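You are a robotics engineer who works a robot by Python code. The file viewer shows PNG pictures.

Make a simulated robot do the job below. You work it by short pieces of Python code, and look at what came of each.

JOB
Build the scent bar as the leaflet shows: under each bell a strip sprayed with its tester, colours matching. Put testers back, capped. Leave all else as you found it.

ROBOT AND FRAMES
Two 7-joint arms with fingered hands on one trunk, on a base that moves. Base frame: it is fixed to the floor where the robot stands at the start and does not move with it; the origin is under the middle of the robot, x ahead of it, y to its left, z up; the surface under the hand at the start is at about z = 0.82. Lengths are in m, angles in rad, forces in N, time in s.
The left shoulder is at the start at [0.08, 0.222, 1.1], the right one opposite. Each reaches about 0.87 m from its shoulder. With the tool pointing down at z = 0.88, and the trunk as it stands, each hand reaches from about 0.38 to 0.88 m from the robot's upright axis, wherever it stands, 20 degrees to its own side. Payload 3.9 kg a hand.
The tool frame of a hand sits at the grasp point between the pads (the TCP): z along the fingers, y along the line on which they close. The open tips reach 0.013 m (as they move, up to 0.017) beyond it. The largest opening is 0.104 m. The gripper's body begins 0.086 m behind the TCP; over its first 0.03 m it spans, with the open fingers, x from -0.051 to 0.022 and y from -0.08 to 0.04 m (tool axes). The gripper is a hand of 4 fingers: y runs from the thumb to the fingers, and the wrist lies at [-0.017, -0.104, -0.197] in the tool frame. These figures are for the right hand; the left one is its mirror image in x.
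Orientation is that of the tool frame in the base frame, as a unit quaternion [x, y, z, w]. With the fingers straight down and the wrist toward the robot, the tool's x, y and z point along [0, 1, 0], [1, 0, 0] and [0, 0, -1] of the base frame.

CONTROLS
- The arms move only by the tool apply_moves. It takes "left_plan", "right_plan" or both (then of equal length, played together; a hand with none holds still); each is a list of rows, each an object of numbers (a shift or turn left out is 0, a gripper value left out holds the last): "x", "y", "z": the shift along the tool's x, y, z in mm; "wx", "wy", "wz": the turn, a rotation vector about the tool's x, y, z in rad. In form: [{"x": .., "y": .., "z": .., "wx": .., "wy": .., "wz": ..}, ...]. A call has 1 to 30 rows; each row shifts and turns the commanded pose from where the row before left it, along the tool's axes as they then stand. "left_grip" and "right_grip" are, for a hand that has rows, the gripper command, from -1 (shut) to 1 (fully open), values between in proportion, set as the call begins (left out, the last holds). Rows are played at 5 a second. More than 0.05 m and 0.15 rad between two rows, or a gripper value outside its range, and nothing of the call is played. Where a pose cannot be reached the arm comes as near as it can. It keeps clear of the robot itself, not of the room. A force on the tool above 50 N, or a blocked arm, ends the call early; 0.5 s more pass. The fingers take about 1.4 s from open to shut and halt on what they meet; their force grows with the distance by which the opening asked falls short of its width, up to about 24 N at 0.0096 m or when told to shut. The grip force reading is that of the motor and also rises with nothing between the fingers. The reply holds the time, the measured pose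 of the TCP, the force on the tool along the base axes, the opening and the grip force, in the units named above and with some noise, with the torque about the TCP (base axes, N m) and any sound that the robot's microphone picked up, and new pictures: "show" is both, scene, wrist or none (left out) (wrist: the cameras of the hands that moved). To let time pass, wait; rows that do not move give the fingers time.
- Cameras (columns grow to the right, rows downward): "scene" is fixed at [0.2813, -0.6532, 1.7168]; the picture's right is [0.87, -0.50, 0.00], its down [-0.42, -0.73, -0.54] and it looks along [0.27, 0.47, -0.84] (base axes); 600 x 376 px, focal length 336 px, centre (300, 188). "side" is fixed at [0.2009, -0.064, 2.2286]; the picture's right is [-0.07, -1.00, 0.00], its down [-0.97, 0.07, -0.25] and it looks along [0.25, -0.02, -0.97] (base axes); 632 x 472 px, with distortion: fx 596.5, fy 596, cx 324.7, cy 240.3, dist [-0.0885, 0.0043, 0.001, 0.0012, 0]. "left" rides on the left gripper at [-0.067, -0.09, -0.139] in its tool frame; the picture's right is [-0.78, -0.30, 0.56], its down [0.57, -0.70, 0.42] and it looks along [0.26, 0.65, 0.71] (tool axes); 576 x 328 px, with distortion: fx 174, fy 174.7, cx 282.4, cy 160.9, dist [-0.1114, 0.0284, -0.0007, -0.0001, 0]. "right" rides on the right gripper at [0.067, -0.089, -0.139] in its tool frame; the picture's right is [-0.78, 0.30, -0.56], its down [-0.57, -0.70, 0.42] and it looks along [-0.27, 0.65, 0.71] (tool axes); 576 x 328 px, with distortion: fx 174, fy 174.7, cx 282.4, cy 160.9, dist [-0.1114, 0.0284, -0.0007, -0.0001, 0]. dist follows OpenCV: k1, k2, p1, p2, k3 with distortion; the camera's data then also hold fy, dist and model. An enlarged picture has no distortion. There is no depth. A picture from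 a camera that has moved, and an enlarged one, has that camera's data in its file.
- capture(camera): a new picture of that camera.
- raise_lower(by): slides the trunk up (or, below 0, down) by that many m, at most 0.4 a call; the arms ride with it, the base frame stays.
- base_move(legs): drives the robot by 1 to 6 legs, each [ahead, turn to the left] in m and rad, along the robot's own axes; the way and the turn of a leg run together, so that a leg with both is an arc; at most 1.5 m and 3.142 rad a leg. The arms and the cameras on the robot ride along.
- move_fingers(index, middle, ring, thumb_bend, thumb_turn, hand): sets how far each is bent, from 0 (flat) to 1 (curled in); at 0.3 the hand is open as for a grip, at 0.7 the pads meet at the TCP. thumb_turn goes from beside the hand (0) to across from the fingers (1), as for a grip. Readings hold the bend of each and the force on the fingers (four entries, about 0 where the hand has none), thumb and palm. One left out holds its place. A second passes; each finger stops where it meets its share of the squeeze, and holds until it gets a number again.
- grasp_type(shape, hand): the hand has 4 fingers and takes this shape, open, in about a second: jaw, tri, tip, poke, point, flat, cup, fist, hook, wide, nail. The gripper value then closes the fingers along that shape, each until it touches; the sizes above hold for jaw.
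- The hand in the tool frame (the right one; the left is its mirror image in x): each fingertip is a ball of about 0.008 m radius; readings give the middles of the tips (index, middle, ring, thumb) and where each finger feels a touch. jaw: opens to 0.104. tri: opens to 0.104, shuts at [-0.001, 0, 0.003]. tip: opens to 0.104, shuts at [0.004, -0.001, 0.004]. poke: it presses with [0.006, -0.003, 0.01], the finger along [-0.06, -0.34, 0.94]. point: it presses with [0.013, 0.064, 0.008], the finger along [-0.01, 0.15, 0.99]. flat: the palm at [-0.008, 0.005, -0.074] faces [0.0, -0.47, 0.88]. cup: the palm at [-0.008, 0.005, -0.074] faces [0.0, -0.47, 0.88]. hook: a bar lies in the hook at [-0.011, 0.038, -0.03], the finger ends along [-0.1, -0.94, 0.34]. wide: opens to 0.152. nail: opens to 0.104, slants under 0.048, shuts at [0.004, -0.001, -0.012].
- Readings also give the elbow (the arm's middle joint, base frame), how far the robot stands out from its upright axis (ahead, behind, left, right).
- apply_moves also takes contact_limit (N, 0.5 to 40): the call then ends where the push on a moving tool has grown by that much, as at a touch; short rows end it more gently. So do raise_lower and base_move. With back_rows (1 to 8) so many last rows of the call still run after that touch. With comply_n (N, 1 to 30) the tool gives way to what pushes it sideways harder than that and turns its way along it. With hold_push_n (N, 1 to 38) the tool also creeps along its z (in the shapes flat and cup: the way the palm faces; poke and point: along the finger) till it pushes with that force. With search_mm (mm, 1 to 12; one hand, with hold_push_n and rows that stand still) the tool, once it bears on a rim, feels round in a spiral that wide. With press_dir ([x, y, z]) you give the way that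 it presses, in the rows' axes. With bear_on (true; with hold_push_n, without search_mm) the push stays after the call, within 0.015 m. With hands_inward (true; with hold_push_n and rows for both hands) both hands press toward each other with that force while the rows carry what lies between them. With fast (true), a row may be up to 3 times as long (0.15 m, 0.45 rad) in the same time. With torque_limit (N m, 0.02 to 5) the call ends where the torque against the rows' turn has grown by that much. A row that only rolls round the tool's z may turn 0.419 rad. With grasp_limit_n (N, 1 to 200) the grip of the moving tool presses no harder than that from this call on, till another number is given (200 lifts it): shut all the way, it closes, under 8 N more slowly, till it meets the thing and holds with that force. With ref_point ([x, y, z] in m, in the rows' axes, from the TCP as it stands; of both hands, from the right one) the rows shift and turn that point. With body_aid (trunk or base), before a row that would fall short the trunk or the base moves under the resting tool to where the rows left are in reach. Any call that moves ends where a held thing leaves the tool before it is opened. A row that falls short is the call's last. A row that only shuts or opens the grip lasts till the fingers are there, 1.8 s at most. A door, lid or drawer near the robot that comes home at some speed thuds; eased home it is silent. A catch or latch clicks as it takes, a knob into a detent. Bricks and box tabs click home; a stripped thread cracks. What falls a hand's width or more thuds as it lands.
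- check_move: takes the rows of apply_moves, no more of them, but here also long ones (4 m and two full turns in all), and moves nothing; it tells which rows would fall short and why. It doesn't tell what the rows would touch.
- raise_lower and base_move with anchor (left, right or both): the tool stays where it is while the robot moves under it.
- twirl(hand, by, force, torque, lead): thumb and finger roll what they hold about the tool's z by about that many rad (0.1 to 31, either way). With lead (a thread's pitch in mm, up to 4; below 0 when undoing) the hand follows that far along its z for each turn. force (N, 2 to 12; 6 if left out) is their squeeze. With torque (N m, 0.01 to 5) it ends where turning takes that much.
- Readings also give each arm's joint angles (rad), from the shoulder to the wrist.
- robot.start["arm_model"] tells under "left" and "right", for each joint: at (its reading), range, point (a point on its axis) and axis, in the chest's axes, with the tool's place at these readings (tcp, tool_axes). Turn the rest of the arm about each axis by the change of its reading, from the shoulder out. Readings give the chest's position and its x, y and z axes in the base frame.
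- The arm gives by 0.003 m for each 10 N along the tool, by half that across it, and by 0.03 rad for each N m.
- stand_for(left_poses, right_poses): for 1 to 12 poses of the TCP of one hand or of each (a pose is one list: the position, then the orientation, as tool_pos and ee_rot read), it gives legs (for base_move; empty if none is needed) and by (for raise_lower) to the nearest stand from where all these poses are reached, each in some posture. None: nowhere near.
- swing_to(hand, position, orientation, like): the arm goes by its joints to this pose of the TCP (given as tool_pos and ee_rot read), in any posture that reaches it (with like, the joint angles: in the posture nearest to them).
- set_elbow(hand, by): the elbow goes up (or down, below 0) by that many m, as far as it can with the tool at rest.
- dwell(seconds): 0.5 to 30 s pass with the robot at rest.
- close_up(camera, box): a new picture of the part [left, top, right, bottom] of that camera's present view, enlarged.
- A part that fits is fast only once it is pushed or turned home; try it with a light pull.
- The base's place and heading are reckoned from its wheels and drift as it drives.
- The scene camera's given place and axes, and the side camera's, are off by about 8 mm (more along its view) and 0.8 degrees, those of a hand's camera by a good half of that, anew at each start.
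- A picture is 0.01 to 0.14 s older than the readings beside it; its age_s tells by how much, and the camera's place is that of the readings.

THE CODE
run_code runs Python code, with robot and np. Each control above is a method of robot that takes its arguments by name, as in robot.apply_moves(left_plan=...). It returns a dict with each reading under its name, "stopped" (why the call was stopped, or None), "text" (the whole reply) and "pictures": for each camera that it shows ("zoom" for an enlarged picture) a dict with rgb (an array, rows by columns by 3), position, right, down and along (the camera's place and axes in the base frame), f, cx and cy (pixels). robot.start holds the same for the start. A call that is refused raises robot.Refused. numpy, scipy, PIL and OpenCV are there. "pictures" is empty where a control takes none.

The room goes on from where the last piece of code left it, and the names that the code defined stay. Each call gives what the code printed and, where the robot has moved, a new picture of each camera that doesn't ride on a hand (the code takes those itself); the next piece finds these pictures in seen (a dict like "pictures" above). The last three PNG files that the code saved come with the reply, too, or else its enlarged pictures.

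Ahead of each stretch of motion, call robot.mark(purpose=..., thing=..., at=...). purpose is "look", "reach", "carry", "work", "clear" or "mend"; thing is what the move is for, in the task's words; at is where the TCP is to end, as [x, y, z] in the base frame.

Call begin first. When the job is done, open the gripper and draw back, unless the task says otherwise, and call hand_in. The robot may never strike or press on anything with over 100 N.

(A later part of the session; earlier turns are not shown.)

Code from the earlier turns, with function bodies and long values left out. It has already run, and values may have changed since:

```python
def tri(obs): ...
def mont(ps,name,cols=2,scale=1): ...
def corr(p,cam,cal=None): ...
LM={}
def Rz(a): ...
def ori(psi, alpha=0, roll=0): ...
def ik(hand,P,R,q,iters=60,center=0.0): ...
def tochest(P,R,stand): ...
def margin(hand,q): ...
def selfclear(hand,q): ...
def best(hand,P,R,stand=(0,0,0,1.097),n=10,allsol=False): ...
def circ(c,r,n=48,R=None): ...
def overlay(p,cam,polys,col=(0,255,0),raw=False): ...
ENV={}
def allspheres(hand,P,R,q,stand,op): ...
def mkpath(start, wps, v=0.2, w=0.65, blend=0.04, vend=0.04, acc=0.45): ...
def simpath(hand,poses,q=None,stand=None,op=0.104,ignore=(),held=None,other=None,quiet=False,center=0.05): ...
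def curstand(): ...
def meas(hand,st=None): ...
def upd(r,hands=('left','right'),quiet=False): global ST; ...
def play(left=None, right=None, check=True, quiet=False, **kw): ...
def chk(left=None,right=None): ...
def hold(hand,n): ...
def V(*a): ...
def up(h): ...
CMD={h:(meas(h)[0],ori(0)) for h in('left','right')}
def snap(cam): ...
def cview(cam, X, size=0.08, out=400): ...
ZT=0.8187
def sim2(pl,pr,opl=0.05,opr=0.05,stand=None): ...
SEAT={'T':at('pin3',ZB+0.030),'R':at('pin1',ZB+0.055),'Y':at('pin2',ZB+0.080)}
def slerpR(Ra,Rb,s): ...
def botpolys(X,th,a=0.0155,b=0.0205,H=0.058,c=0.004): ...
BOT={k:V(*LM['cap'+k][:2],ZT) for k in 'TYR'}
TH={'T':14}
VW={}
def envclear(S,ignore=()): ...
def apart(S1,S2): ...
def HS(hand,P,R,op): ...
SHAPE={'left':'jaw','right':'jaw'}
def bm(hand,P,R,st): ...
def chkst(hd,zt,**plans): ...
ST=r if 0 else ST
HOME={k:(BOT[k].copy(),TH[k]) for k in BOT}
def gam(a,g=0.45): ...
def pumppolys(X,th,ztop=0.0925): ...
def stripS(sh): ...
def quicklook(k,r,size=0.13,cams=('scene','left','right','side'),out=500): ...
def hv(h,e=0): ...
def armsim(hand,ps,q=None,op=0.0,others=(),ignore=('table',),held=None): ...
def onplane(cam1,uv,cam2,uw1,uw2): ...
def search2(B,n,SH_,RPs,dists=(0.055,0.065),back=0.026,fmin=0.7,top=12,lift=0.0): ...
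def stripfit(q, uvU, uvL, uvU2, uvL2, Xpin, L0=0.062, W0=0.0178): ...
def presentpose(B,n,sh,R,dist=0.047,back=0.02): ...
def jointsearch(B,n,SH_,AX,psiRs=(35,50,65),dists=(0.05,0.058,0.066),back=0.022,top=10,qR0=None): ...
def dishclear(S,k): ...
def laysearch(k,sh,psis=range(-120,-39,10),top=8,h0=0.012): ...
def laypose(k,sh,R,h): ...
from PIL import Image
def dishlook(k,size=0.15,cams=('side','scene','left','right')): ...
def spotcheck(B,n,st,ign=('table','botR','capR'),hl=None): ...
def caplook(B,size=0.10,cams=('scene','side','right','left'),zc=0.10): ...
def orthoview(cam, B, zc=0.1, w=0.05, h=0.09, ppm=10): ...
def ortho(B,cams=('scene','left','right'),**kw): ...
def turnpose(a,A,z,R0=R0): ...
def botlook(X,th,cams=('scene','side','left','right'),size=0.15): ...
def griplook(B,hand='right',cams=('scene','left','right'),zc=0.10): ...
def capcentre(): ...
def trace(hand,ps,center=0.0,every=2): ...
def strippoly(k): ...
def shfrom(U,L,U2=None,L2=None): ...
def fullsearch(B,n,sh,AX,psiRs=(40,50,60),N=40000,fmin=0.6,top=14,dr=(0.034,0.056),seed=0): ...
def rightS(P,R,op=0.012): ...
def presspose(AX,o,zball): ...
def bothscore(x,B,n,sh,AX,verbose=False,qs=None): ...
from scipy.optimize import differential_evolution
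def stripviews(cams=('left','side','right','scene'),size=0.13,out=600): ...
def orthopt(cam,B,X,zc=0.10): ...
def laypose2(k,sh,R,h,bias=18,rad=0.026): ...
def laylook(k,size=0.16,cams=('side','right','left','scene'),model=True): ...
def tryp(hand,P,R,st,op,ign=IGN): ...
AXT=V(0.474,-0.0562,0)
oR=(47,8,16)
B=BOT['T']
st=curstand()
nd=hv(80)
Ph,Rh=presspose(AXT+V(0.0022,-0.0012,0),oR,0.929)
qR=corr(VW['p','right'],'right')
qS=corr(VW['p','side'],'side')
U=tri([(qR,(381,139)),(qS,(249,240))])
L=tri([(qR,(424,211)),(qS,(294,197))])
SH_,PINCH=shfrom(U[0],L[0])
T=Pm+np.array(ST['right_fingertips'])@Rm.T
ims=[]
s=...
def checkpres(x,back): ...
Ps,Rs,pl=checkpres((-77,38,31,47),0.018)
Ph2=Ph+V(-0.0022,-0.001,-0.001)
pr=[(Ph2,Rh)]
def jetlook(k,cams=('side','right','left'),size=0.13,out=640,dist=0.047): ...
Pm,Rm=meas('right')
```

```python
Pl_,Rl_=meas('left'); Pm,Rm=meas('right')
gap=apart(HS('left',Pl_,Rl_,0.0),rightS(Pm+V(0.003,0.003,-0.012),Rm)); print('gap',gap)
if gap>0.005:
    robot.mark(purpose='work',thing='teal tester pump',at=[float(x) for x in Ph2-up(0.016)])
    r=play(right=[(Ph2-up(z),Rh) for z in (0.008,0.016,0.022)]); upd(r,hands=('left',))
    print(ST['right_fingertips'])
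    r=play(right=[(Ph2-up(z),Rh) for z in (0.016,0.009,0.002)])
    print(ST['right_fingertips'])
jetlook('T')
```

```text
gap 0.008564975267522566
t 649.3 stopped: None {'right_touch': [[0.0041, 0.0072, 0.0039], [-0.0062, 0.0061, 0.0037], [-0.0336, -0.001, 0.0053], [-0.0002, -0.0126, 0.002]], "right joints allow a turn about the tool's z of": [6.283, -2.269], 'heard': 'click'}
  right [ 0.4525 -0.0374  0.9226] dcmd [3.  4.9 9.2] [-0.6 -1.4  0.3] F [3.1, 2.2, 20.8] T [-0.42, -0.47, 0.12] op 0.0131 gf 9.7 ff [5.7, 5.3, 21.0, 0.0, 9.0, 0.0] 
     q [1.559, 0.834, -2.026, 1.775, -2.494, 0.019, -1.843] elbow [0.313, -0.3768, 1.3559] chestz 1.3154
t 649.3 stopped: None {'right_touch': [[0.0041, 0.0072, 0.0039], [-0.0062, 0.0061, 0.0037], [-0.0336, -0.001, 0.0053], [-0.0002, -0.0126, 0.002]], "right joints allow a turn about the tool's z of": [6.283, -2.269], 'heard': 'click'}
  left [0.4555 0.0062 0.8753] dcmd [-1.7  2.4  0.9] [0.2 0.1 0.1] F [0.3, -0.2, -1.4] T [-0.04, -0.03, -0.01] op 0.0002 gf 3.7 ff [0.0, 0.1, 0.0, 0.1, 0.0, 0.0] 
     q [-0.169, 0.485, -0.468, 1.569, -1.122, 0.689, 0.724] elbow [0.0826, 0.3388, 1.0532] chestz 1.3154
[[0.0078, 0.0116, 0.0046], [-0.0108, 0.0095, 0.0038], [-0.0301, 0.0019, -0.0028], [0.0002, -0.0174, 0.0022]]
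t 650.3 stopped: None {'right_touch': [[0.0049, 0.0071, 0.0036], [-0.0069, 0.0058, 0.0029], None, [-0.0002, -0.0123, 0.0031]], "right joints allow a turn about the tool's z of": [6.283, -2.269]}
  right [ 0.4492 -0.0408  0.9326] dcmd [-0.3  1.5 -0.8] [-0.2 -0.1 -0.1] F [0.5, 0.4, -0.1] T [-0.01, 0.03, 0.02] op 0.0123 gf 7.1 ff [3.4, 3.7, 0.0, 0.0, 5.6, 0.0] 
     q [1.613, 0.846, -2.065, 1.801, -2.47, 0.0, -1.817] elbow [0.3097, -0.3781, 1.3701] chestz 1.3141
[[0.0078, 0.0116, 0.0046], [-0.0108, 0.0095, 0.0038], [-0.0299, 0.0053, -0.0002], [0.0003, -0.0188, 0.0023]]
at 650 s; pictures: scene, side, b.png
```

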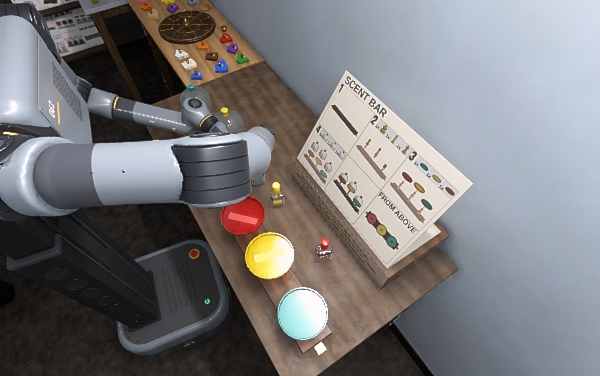

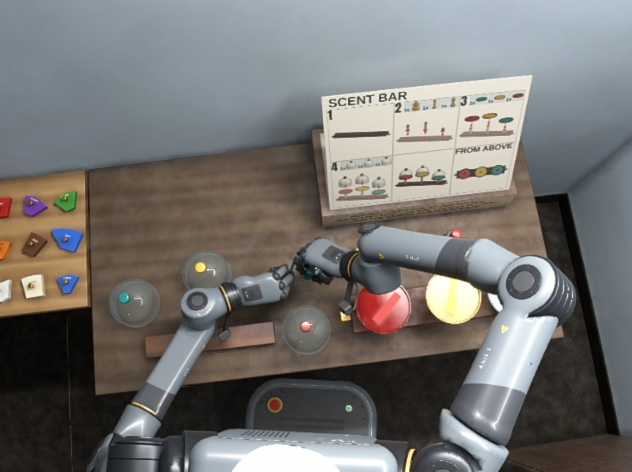

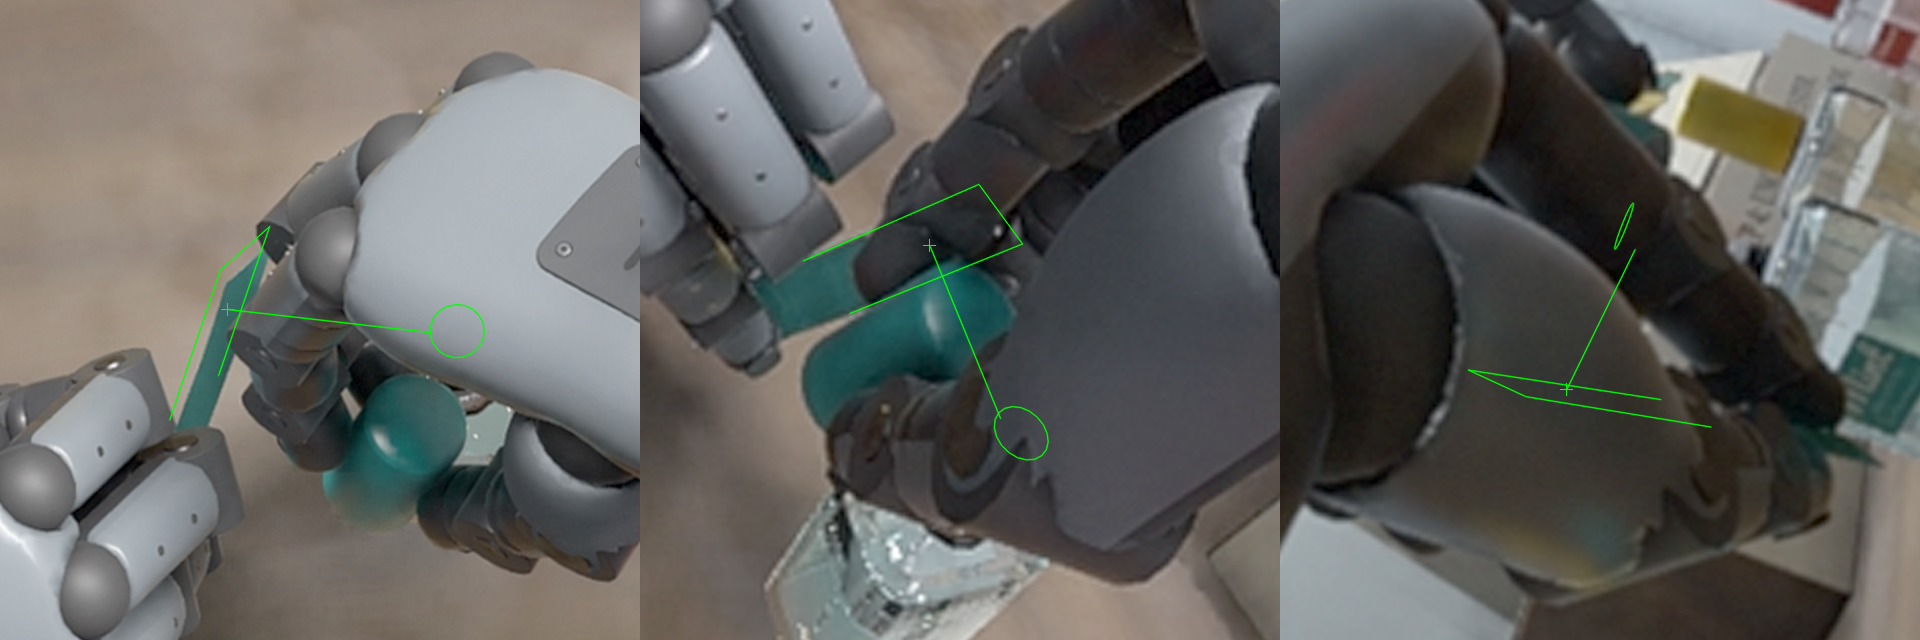

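```python
Ph3=Ph2+hv(47)*0.0006
r=play(right=[(Ph3-up(z),Rh) for z in (0.010,0.017,0.0215,0.0215,0.015,0.008,0.002)])
print(ST['right_fingertips'])
jetlook('T')
```

```text
t 652.1 stopped: None {'right_touch': [[0.0048, 0.0069, 0.0037], [-0.0069, 0.0065, 0.0031], None, [0.001, -0.0117, 0.003]], "right joints allow a turn about the tool's z of": [6.283, -2.269], 'heard': 'click'}
  right [ 0.449  -0.0404  0.9325] dcmd [-0.9  1.5 -0.9] [-0.2 -0.1 -0.1] F [0.6, -0.1, -0.7] T [0.01, -0.01, -0.02] op 0.013 gf 7.1 ff [3.8, 3.9, 0.1, 0.0, 6.1, 0.1] 
     q [1.611, 0.846, -2.063, 1.801, -2.468, 0.0, -1.82] elbow [0.31, -0.3797, 1.3656] chestz 1.3141
[[0.0078, 0.0116, 0.0046], [-0.0108, 0.0095, 0.0038], [-0.0299, 0.0053, -0.0002], [0.0003, -0.0188, 0.0023]]
at 652 s; pictures: scene, side, b.png
```

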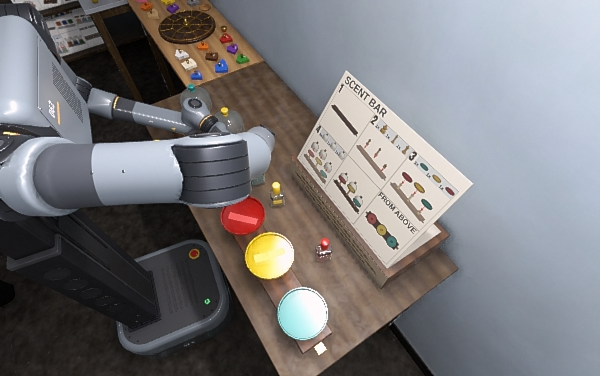

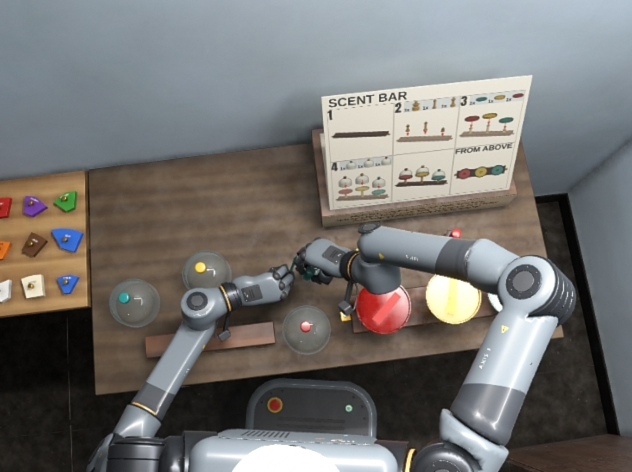

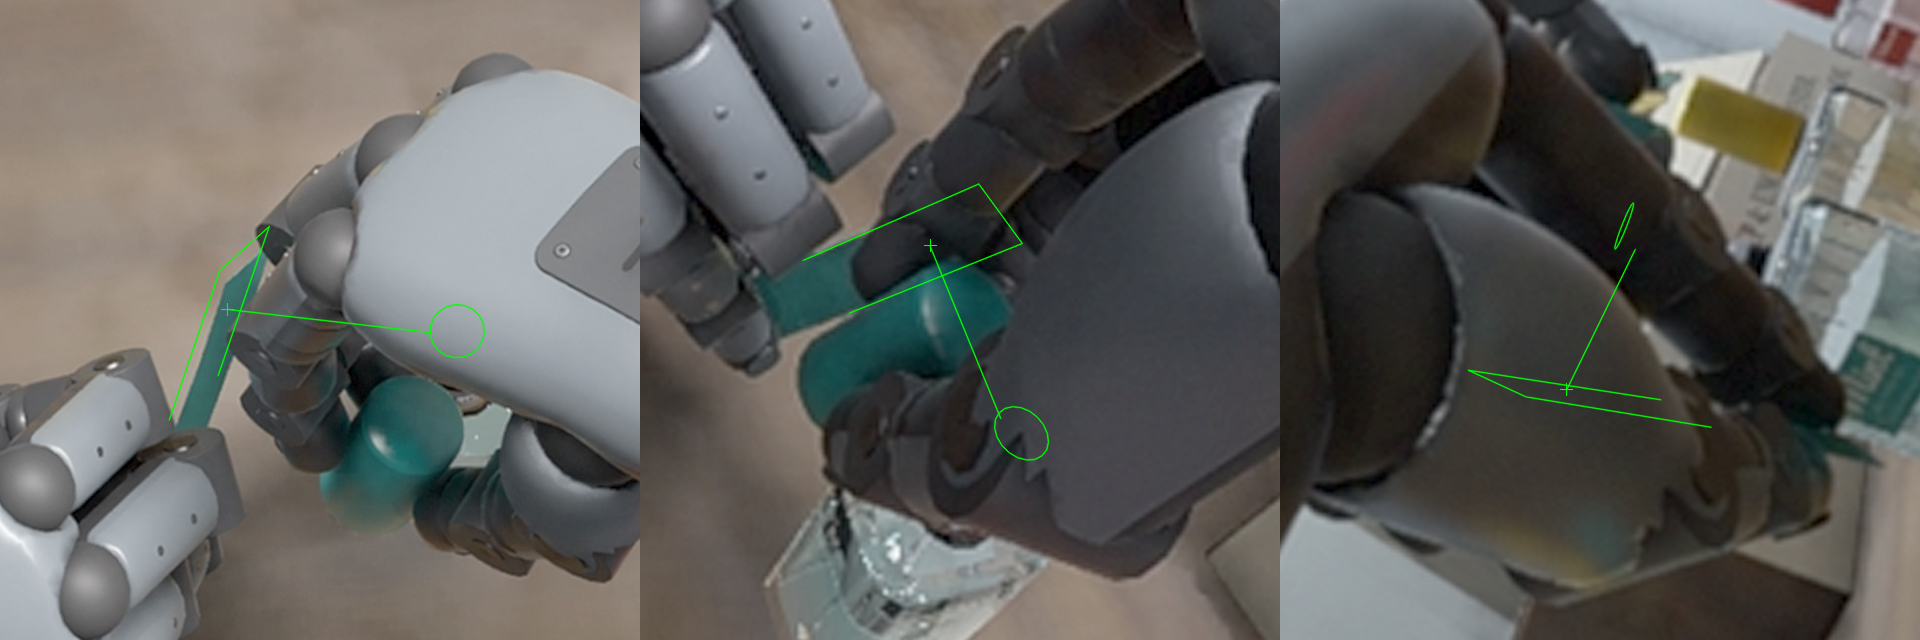

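```python
def laycands(k,sh):
    out=[]
    for psi in range(-90,21,10):
        for al in range(0,56,5):
            for ro in range(-70,-19,5):
                R=ori(psi,al,ro); t=R@sh['t']; nz=abs((R@sh['n'])[2])
                if not -0.46<t[2]<-0.30 or nz<0.5: continue
                for h in (0.02,0.023,0.026):
                    P,_=laypose2(k,sh,R,h,bias=0); S=HS('left',P,R,0.012); d=dishclear(S,k)
                    if d>0.008:
                        e,kk=envclear(S,('dish'+k,'postS'))
                        if e>0.012: out.append(dict(o=(psi,al,ro),h=h,nz=round(float(nz),2),tz=round(float(t[2]),2),e=(round(float(e),3),kk),P=P,R=R))
                        break
    return out
LC=laycands('T',SH_); print(len(LC))
for c in sorted(LC,key=lambda c:-c['nz'])[:25]: print(c['o'],c['h'],c['nz'],c['tz'],c['e'],np.round(c['P'],3))
```

```text
12
(10, 35, -50) 0.026 0.76 -0.3 (0.022, 'dishY') [ 0.376 -0.521  0.911]
(20, 35, -50) 0.026 0.76 -0.3 (0.037, 'dishY') [ 0.379 -0.522  0.911]
(10, 30, -50) 0.026 0.73 -0.33 (0.015, 'dishY') [ 0.375 -0.52   0.911]
(20, 30, -50) 0.026 0.73 -0.33 (0.03, 'dishY') [ 0.378 -0.522  0.911]
(20, 25, -50) 0.023 0.69 -0.35 (0.023, 'dishY') [ 0.378 -0.521  0.908]
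(20, 20, -50) 0.023 0.65 -0.38 (0.015, 'dishY') [ 0.377 -0.521  0.908]
(20, 20, -45) 0.023 0.63 -0.31 (0.02, 'dishY') [ 0.377 -0.521  0.908]
(20, 15, -45) 0.02 0.58 -0.35 (0.013, 'dishY') [ 0.377 -0.521  0.905]
(-90, 10, -50) 0.02 0.56 -0.44 (0.021, 'dishY') [ 0.37  -0.487  0.904]
(-90, 10, -45) 0.02 0.54 -0.38 (0.022, 'dishY') [ 0.369 -0.487  0.905]
(-90, 10, -40) 0.02 0.5 -0.32 (0.024, 'dishY') [ 0.369 -0.488  0.905]
(20, 10, -40) 0.02 0.5 -0.32 (0.014, 'dishY') [ 0.376 -0.521  0.905]
at 652 s; pictures: none, as the robot has not moved
```

```python
def laycands(k,sh):
    out=[]
    for psi in range(-130,51,10):
        for al in range(-20,56,5):
            for ro in range(-65,-9,5):
                R=ori(psi,al,ro); t=R@sh['t']; nz=abs((R@sh['n'])[2])
                if not -0.6<t[2]<-0.15 or nz<0.3: continue
                for h in (0.02,0.024,0.028):
                    P,_=laypose2(k,sh,R,h,bias=0); S=HS('left',P,R,0.012); d=dishclear(S,k)
                    if d>0.008:
                        e,kk=envclear(S,('dish'+k,'postS'))
                        if e>0.012: out.append(dict(o=(psi,al,ro),h=h,nz=round(float(nz),2),tz=round(float(t[2]),2),e=(round(float(e),3),kk),P=P,R=R))
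                        break
    return out
LC=laycands('T',SH_); print(len(LC))
import collections
print(collections.Counter(c['o'][0] for c in LC))
st=curstand()
for hd,zt in ((-6.3,1.31),(-15,1.26),(-24,1.26),(-32,1.26),(-24,1.31)):
    s_=(st[0],st[1],np.radians(hd),zt); ok=[]
    from_sh=Rz(np.radians(hd))@V(0.08,0.222,zt)
    for c in LC:
        W=c['P']+c['R']@V(0.017,-0.104,-0.197)
        if np.linalg.norm(W-from_sh)>0.66: continue
        if c['nz']<0.4 or c['o'][1]%10 or c['o'][2]%10: continue
        b=bm('left',c['P'],c['R'],s_)
        if b and b[0]>0.12:
            e=envclear(allspheres('left',c['P'],c['R'],b[1],s_,0.012),('dishT','postS'))
            if e[0]>0.012: ok.append((c['nz'],c['o'],c['h'],c['tz'],round(float(b[0]),2),round(float(e[0]),3),e[1]))
    print(hd,zt,len(ok)); [print('   ',o) for o in sorted(ok,reverse=True)[:8]]
```

```text
446
Counter({50: 46, 40: 43, -110: 37, -120: 35, 30: 35, -100: 34, -130: 31, -90: 28, 20: 28, -80: 21, 10: 20, -70: 16, -60: 14, 0: 14, -50: 11, -40: 10, -10: 9, -30: 7, -20: 7})
-6.3 1.31 0
-15 1.26 5
    (0.43, (-40, 10, -30), 0.02, -0.18, 0.15, 0.021, 'dishY')
    (0.43, (-50, 10, -30), 0.02, -0.18, 0.19, 0.022, 'dishY')
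    (0.43, (-60, 10, -30), 0.02, -0.18, 0.22, 0.021, 'dishY')
    (0.43, (-70, 10, -30), 0.02, -0.18, 0.2, 0.02, 'dishY')
    (0.4, (-50, 0, -40), 0.02, -0.4, 0.19, 0.014, 'dishY')
-24 1.26 11
    (0.43, (-20, 10, -30), 0.02, -0.18, 0.19, 0.02, 'dishY')
    (0.43, (-30, 10, -30), 0.02, -0.18, 0.27, 0.02, 'dishY')
    (0.43, (-40, 10, -30), 0.02, -0.18, 0.34, 0.021, 'dishY')
    (0.43, (-50, 10, -30), 0.02, -0.18, 0.39, 0.022, 'dishY')
    (0.43, (-60, 10, -30), 0.02, -0.18, 0.44, 0.021, 'dishY')
    (0.43, (-70, 10, -30), 0.02, -0.18, 0.46, 0.02, 'dishY')
    (0.43, (-80, 10, -30), 0.02, -0.18, 0.43, 0.021, 'dishY')
    (0.43, (-90, 10, -30), 0.02, -0.18, 0.27, 0.024, 'dishY')
-32 1.26 20
    (0.7, (-110, 30, -40), 0.024, -0.18, 0.29, 0.015, 'capR')
    (0.61, (-100, 20, -40), 0.024, -0.24, 0.46, 0.02, 'dishY')
    (0.56, (-90, 10, -50), 0.02, -0.44, 0.29, 0.021, 'dishY')
    (0.5, (-90, 10, -40), 0.02, -0.32, 0.51, 0.024, 'dishY')
    (0.47, (-80, 0, -50), 0.024, -0.51, 0.36, 0.027, 'dishY')
    (0.43, (0, 10, -30), 0.02, -0.18, 0.13, 0.023, 'dishY')
    (0.43, (-10, 10, -30), 0.02, -0.18, 0.23, 0.022, 'dishY')
    (0.43, (-20, 10, -30), 0.02, -0.18, 0.32, 0.02, 'dishY')
-24 1.31 8
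    (0.43, (-30, 10, -30), 0.02, -0.18, 0.2, 0.02, 'dishY')
    (0.43, (-40, 10, -30), 0.02, -0.18, 0.26, 0.021, 'dishY')
    (0.43, (-50, 10, -30), 0.02, -0.18, 0.32, 0.022, 'dishY')
    (0.43, (-60, 10, -30), 0.02, -0.18, 0.36, 0.021, 'dishY')
    (0.43, (-70, 10, -30), 0.02, -0.18, 0.37, 0.02, 'dishY')
    (0.43, (-80, 10, -30), 0.02, -0.18, 0.28, 0.021, 'dishY')
    (0.4, (-50, 0, -40), 0.02, -0.4, 0.35, 0.014, 'dishY')
    (0.4, (-60, 0, -40), 0.02, -0.4, 0.32, 0.018, 'dishY')
at 652 s; pictures: none, as the robot has not moved
```

```python
KZ=0.0945
BELL={'R':LM['knobR'],'Y':LM['knobY'],'T':LM['knobT']}
SHAPE['left']='tri'
def tp(hand,P,R,s_,op,ign):
    b=bm(hand,P,R,s_)
    return None if not b else round(float(b[0]),2)
for hd,zt in ((-20,1.314),(-24,1.314),(-20,1.26),(-24,1.26)):
    s_=(st[0],st[1],np.radians(hd),zt); print('stand',hd,zt)
    for al in (0,15,25):
        print('  al',al,'place T',[tp('left',SEAT['T']+up(0.016+KZ),ori(ps,al),s_,0,0) for ps in (-50,-70,-90)],'pick T',[tp('left',V(*BELL['T'][:2],ZT+KZ),ori(ps,al),s_,0,0) for ps in (-60,-30,0,30)],'pick Y',[tp('left',V(*BELL['Y'][:2],ZT+KZ),ori(ps,al),s_,0,0) for ps in (-60,-30,0)],'pick R',[tp('left',V(*BELL['R'][:2],ZT+KZ),ori(ps,al),s_,0,0) for ps in (-90,-60,-30)])
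    print('  recap',[tp('right',V(AXT[0],AXT[1],0.908),ori(ps),s_,0,0) for ps in (-20,2,20)],'left takes T',[tp('left',V(AXT[0],AXT[1],0.908),ori(ps),s_,0,0) for ps in (-30,-6)])
SHAPE['left']='tip'
```

```text
stand -20 1.314
  al 0 place T [0.08, 0.16, 0.1] pick T [0.49, 0.4, 0.36, 0.21] pick Y [0.54, 0.34, 0.19] pick R [0.35, 0.17, 0.1]
  al 15 place T [0.19, 0.3, 0.33] pick T [0.59, 0.34, 0.14, 0.21] pick Y [0.46, 0.33, 0.27] pick R [0.4, 0.25, None]
  al 25 place T [0.21, 0.33, 0.39] pick T [0.68, 0.39, 0.21, 0.22] pick Y [0.46, 0.31, 0.37] pick R [0.46, 0.31, None]
  recap [0.61, 0.71, 0.68] left takes T [0.38, 0.41]
stand -24 1.314
  al 0 place T [0.21, 0.3, 0.29] pick T [0.46, 0.43, 0.32, 0.18] pick Y [0.33, 0.37, 0.18] pick R [0.31, 0.14, 0.07]
  al 15 place T [0.29, 0.4, 0.45] pick T [0.57, 0.4, 0.14, 0.06] pick Y [0.34, 0.2, 0.26] pick R [0.36, 0.17, None]
  al 25 place T [0.29, 0.42, 0.49] pick T [0.67, 0.41, 0.18, 0.1] pick Y [0.38, 0.23, 0.33] pick R [0.43, None, None]
  recap [0.54, 0.76, 0.74] left takes T [0.31, 0.36]
stand -20 1.26
  al 0 place T [0.17, 0.25, 0.22] pick T [0.42, 0.47, 0.31, 0.08] pick Y [0.39, 0.21, 0.05] pick R [0.23, 0.04, None]
  al 15 place T [0.27, 0.37, 0.41] pick T [0.42, 0.44, 0.03, 0.08] pick Y [0.36, 0.16, 0.11] pick R [0.26, 0.03, None]
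  al 25 place T [0.28, 0.4, 0.46] pick T [0.51, 0.42, 0.03, 0.11] pick Y [0.39, 0.2, 0.19] pick R [0.31, 0.12, None]
  recap [0.69, 0.63, 0.66] left takes T [0.21, 0.26]
stand -24 1.26
  al 0 place T [0.29, 0.38, 0.38] pick T [0.4, 0.46, 0.31, 0.1] pick Y [0.4, 0.23, 0.03] pick R [0.19, None, None]
  al 15 place T [0.36, 0.47, 0.52] pick T [0.41, 0.44, 0.03, 0.09] pick Y [0.33, 0.07, 0.09] pick R [0.21, 0.03, None]
  al 25 place T [0.36, 0.48, 0.56] pick T [0.5, 0.43, 0.03, 0.05] pick Y [0.35, 0.11, 0.18] pick R [0.27, None, None]
  recap [0.62, 0.67, 0.72] left takes T [0.17, 0.21]
at 652 s; pictures: none, as the robot has not moved
```

```python
st=curstand(); dth=np.radians(-24)-st[2]; A=Rz(dth); st24=(st[0],st[1],np.radians(-24),st[3])
P0,R0=CMD['left']; Q0,S0=CMD['right']
Rl=ori(-65,6,-35); Pl,_=laypose2('T',SH_,Rl,0.021,bias=0); print('t',Rl@SH_['t'],'nz',(Rl@SH_['n'])[2],dishclear(HS('left',Pl,Rl,0.012),'T'),Pl)
LT=(V(0.45,-0.08,1.04),ori(-55,15,-15))
pl=hold('left',0)+mkpath(CMD['left'],[(P0+nd*0.025+up(0.015),R0),(P0+nd*0.035+up(0.10),slerpR(R0,LT[1],0.3)),LT],v=0.13,blend=0.02)
def armend(hand,ps,q,s_,op):
    out=[]
    for P,R in ps:
        q,e=ik(hand,*tochest(P,R,s_),q,12,0.02); out.append((allspheres(hand,P,R,q,s_,op),q,e))
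    return out
pl2=mkpath((A@LT[0],A@LT[1]),[(V(0.385,-0.40,1.03),Rl),(Pl+up(0.06),Rl),(Pl+up(0.03),Rl),(Pl,Rl)],v=0.16,blend=0.03)
EL=armend('left',pl,np.array(ST['left_joint angles']),st,0); EL2=armend('left',pl2,EL[-1][1],st24,0)
print('left2 margins',[round(margin('left',e[1]),2) for e in EL2],max(e[2] for e in EL2),min((envclear(e[0],('dishT','postS')) for e in EL2),key=lambda a:a[0]),min(selfclear('left',e[1]) for e in EL2))
for park,ps in (((0.50,-0.55,0.99),-30),((0.47,-0.60,0.99),-30),((0.47,-0.60,0.99),-45),((0.43,-0.62,0.99),-45)):
    pr=hold('right',1)+mkpath(CMD['right'],[(Q0+up(0.035),S0),(Q0+V(0.04,-0.09,0.065),slerpR(S0,ori(0),0.5)),(V(0.51,-0.33,1.0),ori(-12)),(V(*park),ori(ps))],v=0.22,blend=0.025)
    ER=armend('right',pr,np.array(ST['right_joint angles']),st,0.012); P,R=pr[-1]; S2=allspheres('right',A@P,A@R,ER[-1][1],st24,0.012)
    print(park,ps,A@P,'apart after',round(min(apart(e[0],S2) for e in EL2),3),'env',envclear(S2)); sim2(pl,pr,0,0.012); chk(right=pr)
simpath('left',pl,op=0,center=0.02,held=stripS(SH_)); chk(left=pl); chkst(-24,st[3],left=[(A@LT[0],A@LT[1])]+pl2)
```

```text
t [ 0.9339 -0.2163 -0.2848] nz 0.4243526212749909 0.011069018531588266 [ 0.3643 -0.4954  0.9067]
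left2 margins [np.float64(0.04), np.float64(0.04), np.float64(0.03), np.float64(0.03), np.float64(0.03), np.float64(0.03), np.float64(0.03), np.float64(0.03), np.float64(0.04), np.float64(0.05), np.float64(0.04), np.float64(0.04), np.float64(0.04)] 2.929974539495251e-05 (np.float64(0.02089925883690385), 'dishY') -0.027298776607177045
(0.5, -0.55, 0.99) -30 [ 0.3088 -0.6761  0.99  ] apart after 0.124 env (np.float64(0.14760647524305007), 'dishT')
arms apart 0.024 at row 0
check: every row is in reach
(0.47, -0.6, 0.99) -30 [ 0.265  -0.7146  0.99  ] apart after 0.174 env (np.float64(0.17619855535624943), 'table')
arms apart 0.024 at row 0
check: every row is in reach
(0.47, -0.6, 0.99) -45 [ 0.265  -0.7146  0.99  ] apart after 0.155 env (np.float64(0.17500205293628632), 'table')
arms apart 0.024 at row 0
check: every row is in reach
(0.43, -0.62, 0.99) -45 [ 0.2208 -0.7215  0.99  ] apart after 0.188 env (np.float64(0.18829727955204043), 'table')
arms apart 0.024 at row 0
check: every row is in reach
left rows 11 ikerr 0.000 margin 0.04 self 0.080 dq 0.46 elbowz 1.05 [(19, 'bellY', 0, 'arm'), (30, 'rail', 0, 'arm'), (34, 'botT', 0, 'hand')] q [ 0.18  0.37 -0.32  1.99 -2.24  1.17  2.96]
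check: every row is in reach
check: left hand would fall short: row 4, 5, 6, 7, 8, 9, 10, 11, 12, 13, 14 (row 4: the arm would meet the other arm; short by 0.008 m and 0.017 rad; the last pose is in reach with the trunk moved by -0.25 m; with body_aid the robot looks for a place from which the rows are in reach)
at 652 s; pictures: scene, side
```

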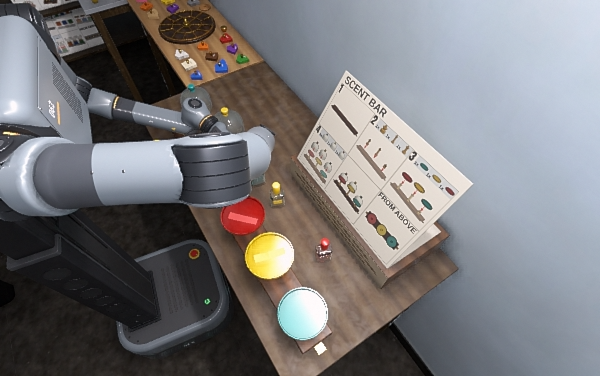

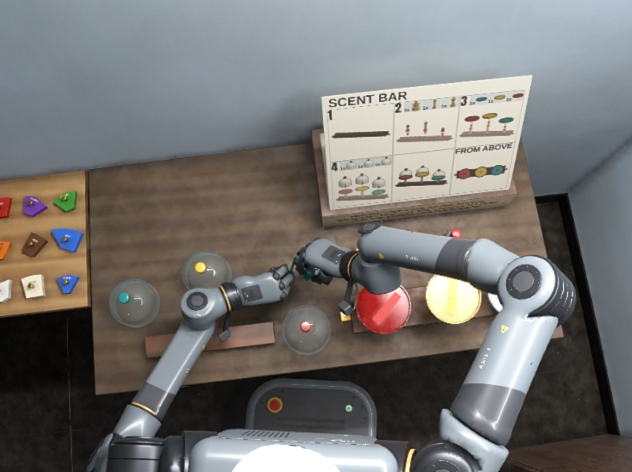

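```python
print(bm('left',Pl,Rl,st24)); print([ (round(m,2),np.round(q,2)) for m,q in best('left',Pl,Rl,st24,n=12,allsol=True)[:6]])
PARK=(V(0.50,-0.53,0.99),ori(-30))
pr=hold('right',1)+mkpath(CMD['right'],[(Q0+up(0.035),S0),(Q0+V(0.04,-0.09,0.065),slerpR(S0,ori(0),0.5)),(V(0.51,-0.33,1.0),ori(-12)),PARK],v=0.22,blend=0.025)
Ai=A.T
for lt,o in (((0.45,-0.08,1.04),(-60,38,-5)),((0.45,-0.08,1.04),(-70,30,0)),((0.45,-0.08,1.04),(-60,20,10)),((0.45,-0.08,1.04),(-45,25,-5)),((0.45,-0.08,1.04),(-50,10,0))):
    LT=(V(*lt),ori(*o))
    pl=mkpath(CMD['left'],[(P0+nd*0.025+up(0.015),R0),(P0+nd*0.035+up(0.10),slerpR(R0,LT[1],0.3)),LT],v=0.13,blend=0.02)
    pl2=mkpath((A@LT[0],A@LT[1]),[(V(0.385,-0.40,1.03),slerpR(A@LT[1],Rl,0.7)),(Pl+up(0.06),Rl),(Pl+up(0.03),Rl),(Pl,Rl)],v=0.16,blend=0.03)
    EL=armend('left',pl,np.array(ST['left_joint angles']),st,0); EL2=armend('left',pl2,EL[-1][1],st24,0)
    print(o,np.round(EL[-1][1],2),np.round(EL2[-1][1],2),'m %.2f self %.3f'%(min(margin('left',e[1]) for e in EL+EL2),min(selfclear('left',e[1]) for e in EL2)))
    chk(left=pl+[pl[-1]]*6+[(Ai@P,Ai@R) for P,R in pl2],right=pr)
```

```text
(np.float64(0.35750598260253763), array([ 1.2866, -0.0439, -1.7376,  0.9093,  1.5236, -0.139 ,  0.7625]))
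[(np.float64(0.33), array([ 1.05, -0.07, -1.33,  0.89,  1.23, -0.37,  0.57])), (np.float64(0.33), array([ 1.35, -0.07, -2.04,  0.84,  0.87,  0.1 ,  1.67])), (np.float64(0.33), array([ 1.04, -0.07, -1.31,  0.89,  1.21, -0.38,  0.56])), (np.float64(0.32), array([ 1.  , -0.08, -1.25,  0.89,  1.17, -0.41,  0.53])), (np.float64(0.3), array([ 0.98, -0.1 , -1.21,  0.88,  1.14, -0.44,  0.5 ])), (np.float64(0.3), array([ 0.96, -0.11, -1.18,  0.88,  1.12, -0.46,  0.48]))]
(-60, 38, -5) [ 0.69  1.13 -1.32  2.05 -1.11 -0.22  2.25] [ 1.3  -0.07 -2.01  0.76  0.46  0.15  2.02] m 0.33 self 0.055
check: every row is in reach
(-70, 30, 0) [ 0.48  0.97 -0.85  1.98 -1.69  0.38  2.63] [ 0.83 -0.34 -0.25  0.43 -2.18  0.64  2.7 ] m 0.03 self -0.004
check: every row is in reach
(-60, 20, 10) [ 0.18  0.52 -0.46  2.16 -2.48  1.    2.88] [ 0.82 -0.35 -0.19  0.44 -2.23  0.65  2.69] m 0.03 self -0.016
check: every row is in reach
(-45, 25, -5) [-0.08  0.23 -0.33  2.19 -2.61  0.99  2.93] [ 0.82 -0.36 -0.17  0.44 -2.26  0.66  2.68] m 0.03 self -0.033
check: every row is in reach
(-50, 10, 0) [ 0.15  0.21 -0.34  2.13 -2.67  1.37  2.96] [ 0.82 -0.36 -0.17  0.44 -2.26  0.66  2.68] m 0.03 self -0.029
check: every row is in reach
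at 652 s; pictures: scene, side
```

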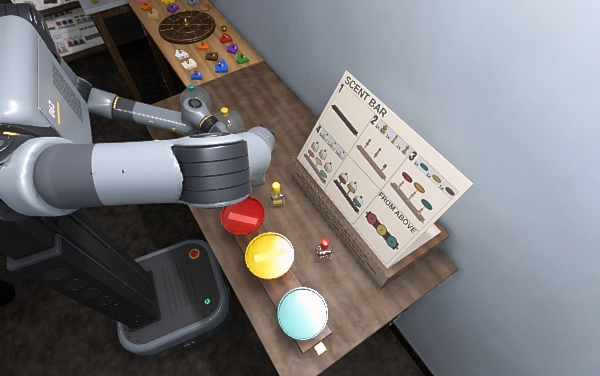

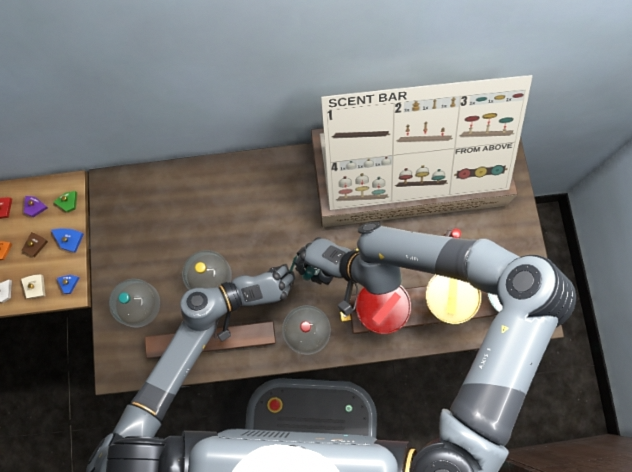

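```python
LT=(V(0.45,-0.08,1.04),ori(-58,41,-5))
pl=mkpath(CMD['left'],[(P0+nd*0.025+up(0.015),R0),(P0+nd*0.035+up(0.10),slerpR(R0,LT[1],0.3)),LT],v=0.13,blend=0.02)
simpath('left',pl,op=0,center=0.02,held=stripS(SH_)); simpath('right',pr,op=0.012,center=0.02); sim2(pl,pr,0,0.012); chk(left=pl,right=pr)
robot.mark(purpose='carry',thing='teal strip',at=[float(x) for x in Pl])
r=play(left=pl,right=pr)
stripviews(cams=('side','scene'))
```

```text
left rows 11 ikerr 0.000 margin 0.46 self 0.103 dq 0.28 elbowz 1.06 [(19, 'bellY', 0, 'arm'), (30, 'rail', 0, 'arm'), (34, 'botT', 0, 'hand')] q [ 0.5   1.06 -1.16  2.05 -1.12 -0.21  2.14]
right rows 17 ikerr 0.000 margin 0.40 self 0.134 dq 0.09 elbowz 1.37 [(1, 'capT', 0, 'hand'), (34, 'botT', 0, 'hand')] q [ 1.52  1.63 -2.05  1.58 -1.89  0.49 -2.16]
arms apart 0.024 at row 0
check: every row is in reach
t 656.2 stopped: None {'right_touch': [[0.0045, 0.0072, 0.0022], [-0.007, 0.0059, 0.0045], None, [0.0003, -0.0117, 0.0024]], "left joints allow a turn about the tool's z of": [0.0, -2.443], "right joints allow a turn about the tool's z of": [2.793, 0.0]}
  left [ 0.4514 -0.0794  1.0416] dcmd [1.4 0.6 1.6] [ 0.  -0.2 -0.2] F [-0.1, -0.1, 1.1] T [0.01, -0.03, 0.04] op 0.0002 gf 3.2 ff [0.0, 0.0, 0.0, 0.0, 0.0, 0.0] 
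     q [0.548, 1.082, -1.194, 2.051, -1.145, -0.223, 2.197] elbow [0.2562, 0.4261, 1.1938] chestz 1.3115
  right [ 0.4997 -0.5284  0.9928] dcmd [-0.3  1.6  2.8] [-0.3 -0.   0.2] F [-0.2, -0.3, 0.2] T [-0.02, 0.01, 0.0] op 0.0136 gf 6.9 ff [3.6, 3.8, 0.0, 0.0, 5.6, 0.0] 
     q [1.599, 1.621, -2.143, 1.583, -1.876, 0.475, -2.149] elbow [0.1317, -0.502, 1.4004] chestz 1.3115
at 656 s; pictures: scene, side, b.png
```

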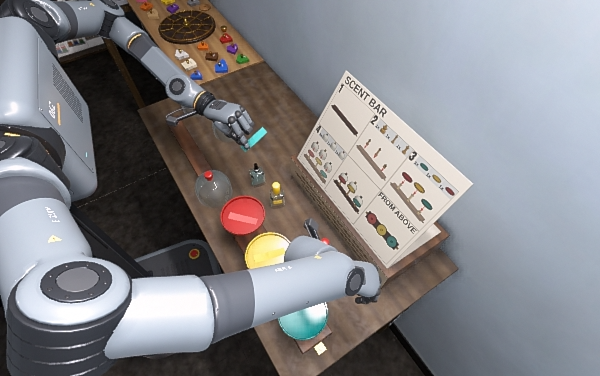

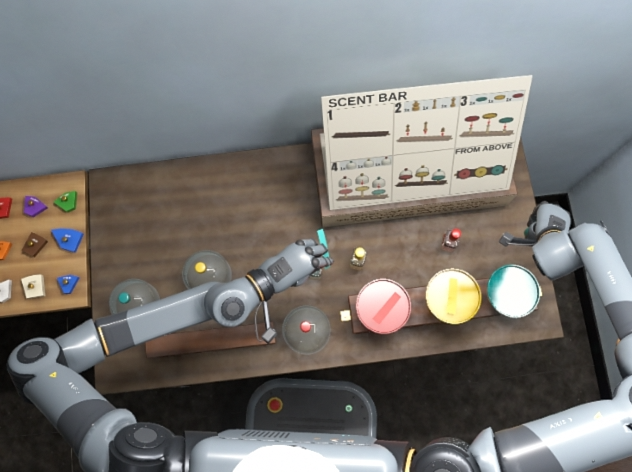

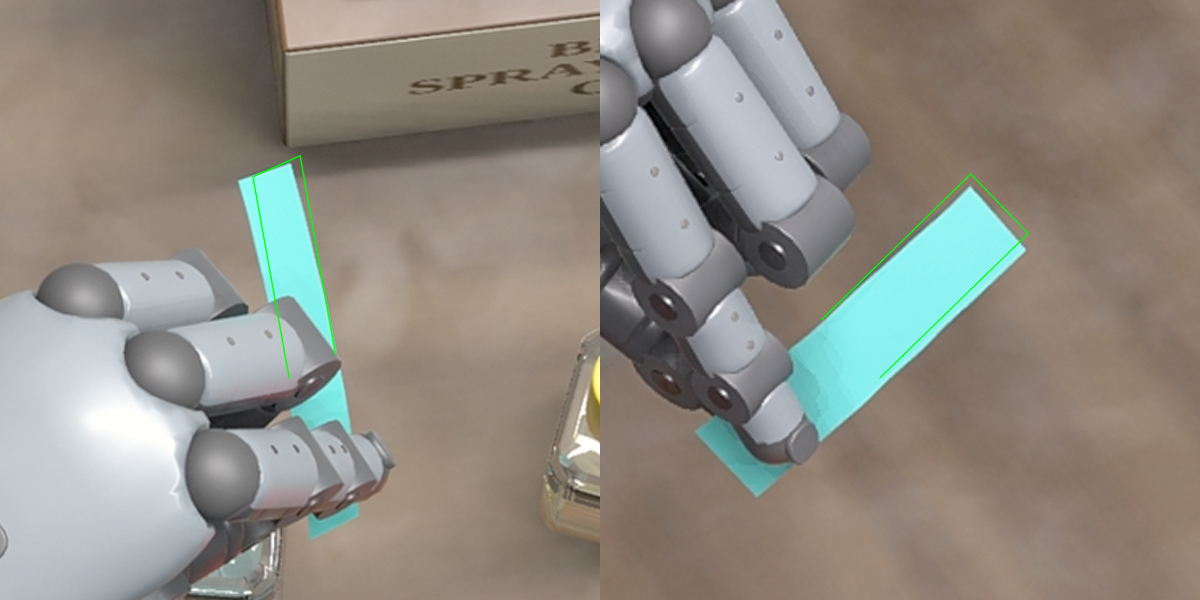

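```python
import inspect
import dis
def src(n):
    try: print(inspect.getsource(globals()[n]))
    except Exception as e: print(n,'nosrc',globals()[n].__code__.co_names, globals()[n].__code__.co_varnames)
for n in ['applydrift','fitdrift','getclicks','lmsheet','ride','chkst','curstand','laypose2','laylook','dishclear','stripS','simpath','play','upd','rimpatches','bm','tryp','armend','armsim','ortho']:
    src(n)
print(LM.keys()); print(LM)
print(ENV.keys())
print(SEAT,BOT,HOME,BELL)
```

```text
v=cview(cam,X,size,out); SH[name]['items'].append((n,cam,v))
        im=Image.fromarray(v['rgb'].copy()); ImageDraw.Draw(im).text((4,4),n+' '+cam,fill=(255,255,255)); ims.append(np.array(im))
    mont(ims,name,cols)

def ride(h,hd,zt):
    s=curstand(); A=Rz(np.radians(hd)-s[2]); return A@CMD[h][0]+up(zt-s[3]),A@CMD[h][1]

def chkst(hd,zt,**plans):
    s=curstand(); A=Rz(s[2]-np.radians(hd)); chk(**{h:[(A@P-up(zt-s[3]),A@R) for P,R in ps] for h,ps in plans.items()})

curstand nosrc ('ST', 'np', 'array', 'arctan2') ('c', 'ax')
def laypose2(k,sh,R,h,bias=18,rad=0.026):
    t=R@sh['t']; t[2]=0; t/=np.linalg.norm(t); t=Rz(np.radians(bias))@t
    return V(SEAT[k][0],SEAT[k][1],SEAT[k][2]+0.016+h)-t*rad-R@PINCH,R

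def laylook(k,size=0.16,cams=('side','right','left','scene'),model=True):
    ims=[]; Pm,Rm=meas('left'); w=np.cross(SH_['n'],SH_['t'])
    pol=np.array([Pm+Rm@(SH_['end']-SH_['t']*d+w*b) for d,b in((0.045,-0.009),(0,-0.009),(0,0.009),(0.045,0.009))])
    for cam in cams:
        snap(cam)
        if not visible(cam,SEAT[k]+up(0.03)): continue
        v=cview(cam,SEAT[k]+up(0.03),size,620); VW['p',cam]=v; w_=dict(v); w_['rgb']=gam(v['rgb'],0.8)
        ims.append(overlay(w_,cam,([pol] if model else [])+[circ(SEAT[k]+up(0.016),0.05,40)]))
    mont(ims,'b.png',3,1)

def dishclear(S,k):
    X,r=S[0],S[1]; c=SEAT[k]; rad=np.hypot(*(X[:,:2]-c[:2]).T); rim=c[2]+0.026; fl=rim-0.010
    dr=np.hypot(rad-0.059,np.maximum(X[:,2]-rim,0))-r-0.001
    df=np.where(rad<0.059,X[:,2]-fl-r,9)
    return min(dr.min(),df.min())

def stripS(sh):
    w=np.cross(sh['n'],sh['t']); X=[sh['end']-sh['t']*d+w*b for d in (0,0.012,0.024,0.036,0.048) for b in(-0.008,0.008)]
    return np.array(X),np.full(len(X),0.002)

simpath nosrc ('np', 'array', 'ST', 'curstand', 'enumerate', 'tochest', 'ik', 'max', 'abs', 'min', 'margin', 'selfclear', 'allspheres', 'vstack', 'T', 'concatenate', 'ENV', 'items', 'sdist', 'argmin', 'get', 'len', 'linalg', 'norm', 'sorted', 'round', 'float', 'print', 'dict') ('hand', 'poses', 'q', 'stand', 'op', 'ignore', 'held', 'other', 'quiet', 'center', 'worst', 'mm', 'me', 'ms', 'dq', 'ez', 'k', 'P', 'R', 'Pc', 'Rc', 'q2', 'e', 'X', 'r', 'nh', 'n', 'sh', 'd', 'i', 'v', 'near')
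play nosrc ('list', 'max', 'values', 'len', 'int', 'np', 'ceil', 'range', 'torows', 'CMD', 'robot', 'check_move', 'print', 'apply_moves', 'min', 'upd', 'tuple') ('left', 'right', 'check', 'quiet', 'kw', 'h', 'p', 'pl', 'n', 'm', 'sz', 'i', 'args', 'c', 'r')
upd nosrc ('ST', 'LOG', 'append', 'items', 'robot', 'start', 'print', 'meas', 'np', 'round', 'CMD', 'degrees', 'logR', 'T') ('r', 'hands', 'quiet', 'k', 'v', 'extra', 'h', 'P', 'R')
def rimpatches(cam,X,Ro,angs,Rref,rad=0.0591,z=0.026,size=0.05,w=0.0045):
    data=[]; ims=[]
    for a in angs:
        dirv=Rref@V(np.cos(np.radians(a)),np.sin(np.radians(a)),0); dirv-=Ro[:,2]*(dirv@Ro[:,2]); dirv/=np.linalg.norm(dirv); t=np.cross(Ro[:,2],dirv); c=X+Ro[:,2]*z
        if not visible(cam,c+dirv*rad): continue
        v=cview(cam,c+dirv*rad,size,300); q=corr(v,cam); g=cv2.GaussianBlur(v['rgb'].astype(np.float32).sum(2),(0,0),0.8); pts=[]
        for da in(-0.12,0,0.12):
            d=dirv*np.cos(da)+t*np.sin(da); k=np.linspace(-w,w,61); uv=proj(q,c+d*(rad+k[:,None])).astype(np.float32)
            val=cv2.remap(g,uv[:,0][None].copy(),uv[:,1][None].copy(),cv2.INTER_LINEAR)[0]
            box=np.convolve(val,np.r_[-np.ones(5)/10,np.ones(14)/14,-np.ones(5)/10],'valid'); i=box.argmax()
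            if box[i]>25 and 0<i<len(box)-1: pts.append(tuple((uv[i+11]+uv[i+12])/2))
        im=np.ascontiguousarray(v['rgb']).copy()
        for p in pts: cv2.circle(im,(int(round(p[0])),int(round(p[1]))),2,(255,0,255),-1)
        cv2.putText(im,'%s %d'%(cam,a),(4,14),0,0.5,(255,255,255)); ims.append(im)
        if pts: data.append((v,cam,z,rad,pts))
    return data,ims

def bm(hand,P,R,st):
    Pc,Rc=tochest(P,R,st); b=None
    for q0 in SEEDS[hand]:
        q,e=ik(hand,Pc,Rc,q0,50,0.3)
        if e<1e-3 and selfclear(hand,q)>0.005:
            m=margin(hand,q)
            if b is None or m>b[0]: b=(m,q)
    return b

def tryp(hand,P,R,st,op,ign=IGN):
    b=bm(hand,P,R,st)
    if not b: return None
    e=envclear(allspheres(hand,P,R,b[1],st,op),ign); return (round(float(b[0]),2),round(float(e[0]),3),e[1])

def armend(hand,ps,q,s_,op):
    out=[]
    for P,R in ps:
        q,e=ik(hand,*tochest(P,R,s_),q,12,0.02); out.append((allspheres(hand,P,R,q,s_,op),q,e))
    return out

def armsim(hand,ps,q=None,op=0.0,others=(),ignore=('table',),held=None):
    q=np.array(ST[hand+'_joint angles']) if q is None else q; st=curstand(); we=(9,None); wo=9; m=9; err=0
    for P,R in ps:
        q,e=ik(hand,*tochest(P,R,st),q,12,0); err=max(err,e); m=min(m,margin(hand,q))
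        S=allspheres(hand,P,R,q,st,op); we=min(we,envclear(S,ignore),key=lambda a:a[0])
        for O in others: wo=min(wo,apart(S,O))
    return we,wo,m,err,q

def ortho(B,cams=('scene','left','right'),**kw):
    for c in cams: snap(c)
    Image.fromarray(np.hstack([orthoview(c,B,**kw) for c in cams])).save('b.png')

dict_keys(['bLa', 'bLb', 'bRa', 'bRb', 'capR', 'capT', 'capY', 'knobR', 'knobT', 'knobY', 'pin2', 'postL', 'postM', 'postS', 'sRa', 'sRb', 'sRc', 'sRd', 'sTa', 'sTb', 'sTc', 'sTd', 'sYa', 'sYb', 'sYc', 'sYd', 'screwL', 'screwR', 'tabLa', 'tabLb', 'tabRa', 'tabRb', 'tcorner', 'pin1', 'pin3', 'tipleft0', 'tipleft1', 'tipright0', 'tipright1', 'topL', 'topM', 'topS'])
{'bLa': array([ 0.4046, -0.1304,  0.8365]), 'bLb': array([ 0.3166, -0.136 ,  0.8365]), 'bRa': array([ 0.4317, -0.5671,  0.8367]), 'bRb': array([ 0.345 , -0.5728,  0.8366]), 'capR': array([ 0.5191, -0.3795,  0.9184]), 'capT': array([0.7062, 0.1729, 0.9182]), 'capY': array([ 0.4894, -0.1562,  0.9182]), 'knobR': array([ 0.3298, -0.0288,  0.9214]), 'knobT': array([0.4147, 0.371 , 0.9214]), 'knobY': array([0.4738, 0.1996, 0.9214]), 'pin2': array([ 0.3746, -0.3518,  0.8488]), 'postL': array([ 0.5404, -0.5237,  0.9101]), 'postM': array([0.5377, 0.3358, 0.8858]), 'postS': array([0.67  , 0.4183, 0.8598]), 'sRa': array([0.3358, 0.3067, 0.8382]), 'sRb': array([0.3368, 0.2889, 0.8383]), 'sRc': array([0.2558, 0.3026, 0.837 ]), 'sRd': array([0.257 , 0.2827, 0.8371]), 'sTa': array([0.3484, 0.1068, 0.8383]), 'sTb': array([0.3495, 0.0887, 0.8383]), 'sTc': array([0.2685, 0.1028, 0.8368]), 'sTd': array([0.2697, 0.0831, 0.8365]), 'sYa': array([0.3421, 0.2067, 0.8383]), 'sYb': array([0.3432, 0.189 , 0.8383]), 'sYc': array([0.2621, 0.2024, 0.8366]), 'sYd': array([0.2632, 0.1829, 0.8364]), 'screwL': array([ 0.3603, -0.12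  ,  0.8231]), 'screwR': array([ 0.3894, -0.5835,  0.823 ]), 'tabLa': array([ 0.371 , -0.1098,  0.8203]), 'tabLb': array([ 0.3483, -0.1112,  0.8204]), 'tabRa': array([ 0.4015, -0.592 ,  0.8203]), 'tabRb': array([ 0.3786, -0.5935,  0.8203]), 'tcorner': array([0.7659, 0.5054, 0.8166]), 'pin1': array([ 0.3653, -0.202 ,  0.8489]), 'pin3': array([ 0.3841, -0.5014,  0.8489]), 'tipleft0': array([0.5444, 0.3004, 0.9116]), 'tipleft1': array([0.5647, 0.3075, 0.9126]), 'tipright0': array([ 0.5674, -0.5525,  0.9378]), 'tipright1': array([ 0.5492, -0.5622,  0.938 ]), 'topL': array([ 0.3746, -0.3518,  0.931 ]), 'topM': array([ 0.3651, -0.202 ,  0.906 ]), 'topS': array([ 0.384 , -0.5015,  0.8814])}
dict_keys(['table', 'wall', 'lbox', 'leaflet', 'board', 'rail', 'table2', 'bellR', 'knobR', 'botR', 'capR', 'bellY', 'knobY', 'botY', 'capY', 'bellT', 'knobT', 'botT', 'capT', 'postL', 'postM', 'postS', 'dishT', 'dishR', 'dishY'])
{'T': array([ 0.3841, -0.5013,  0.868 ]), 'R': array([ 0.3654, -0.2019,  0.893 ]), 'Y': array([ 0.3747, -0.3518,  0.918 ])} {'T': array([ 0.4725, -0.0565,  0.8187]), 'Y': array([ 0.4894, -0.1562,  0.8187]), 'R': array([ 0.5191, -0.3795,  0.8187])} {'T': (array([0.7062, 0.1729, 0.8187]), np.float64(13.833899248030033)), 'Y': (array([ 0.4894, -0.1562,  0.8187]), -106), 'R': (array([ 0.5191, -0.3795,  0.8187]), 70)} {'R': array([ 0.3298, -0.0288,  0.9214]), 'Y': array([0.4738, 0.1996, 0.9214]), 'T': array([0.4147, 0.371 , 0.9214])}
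at 656 s; pictures: none, as the robot has not moved
```

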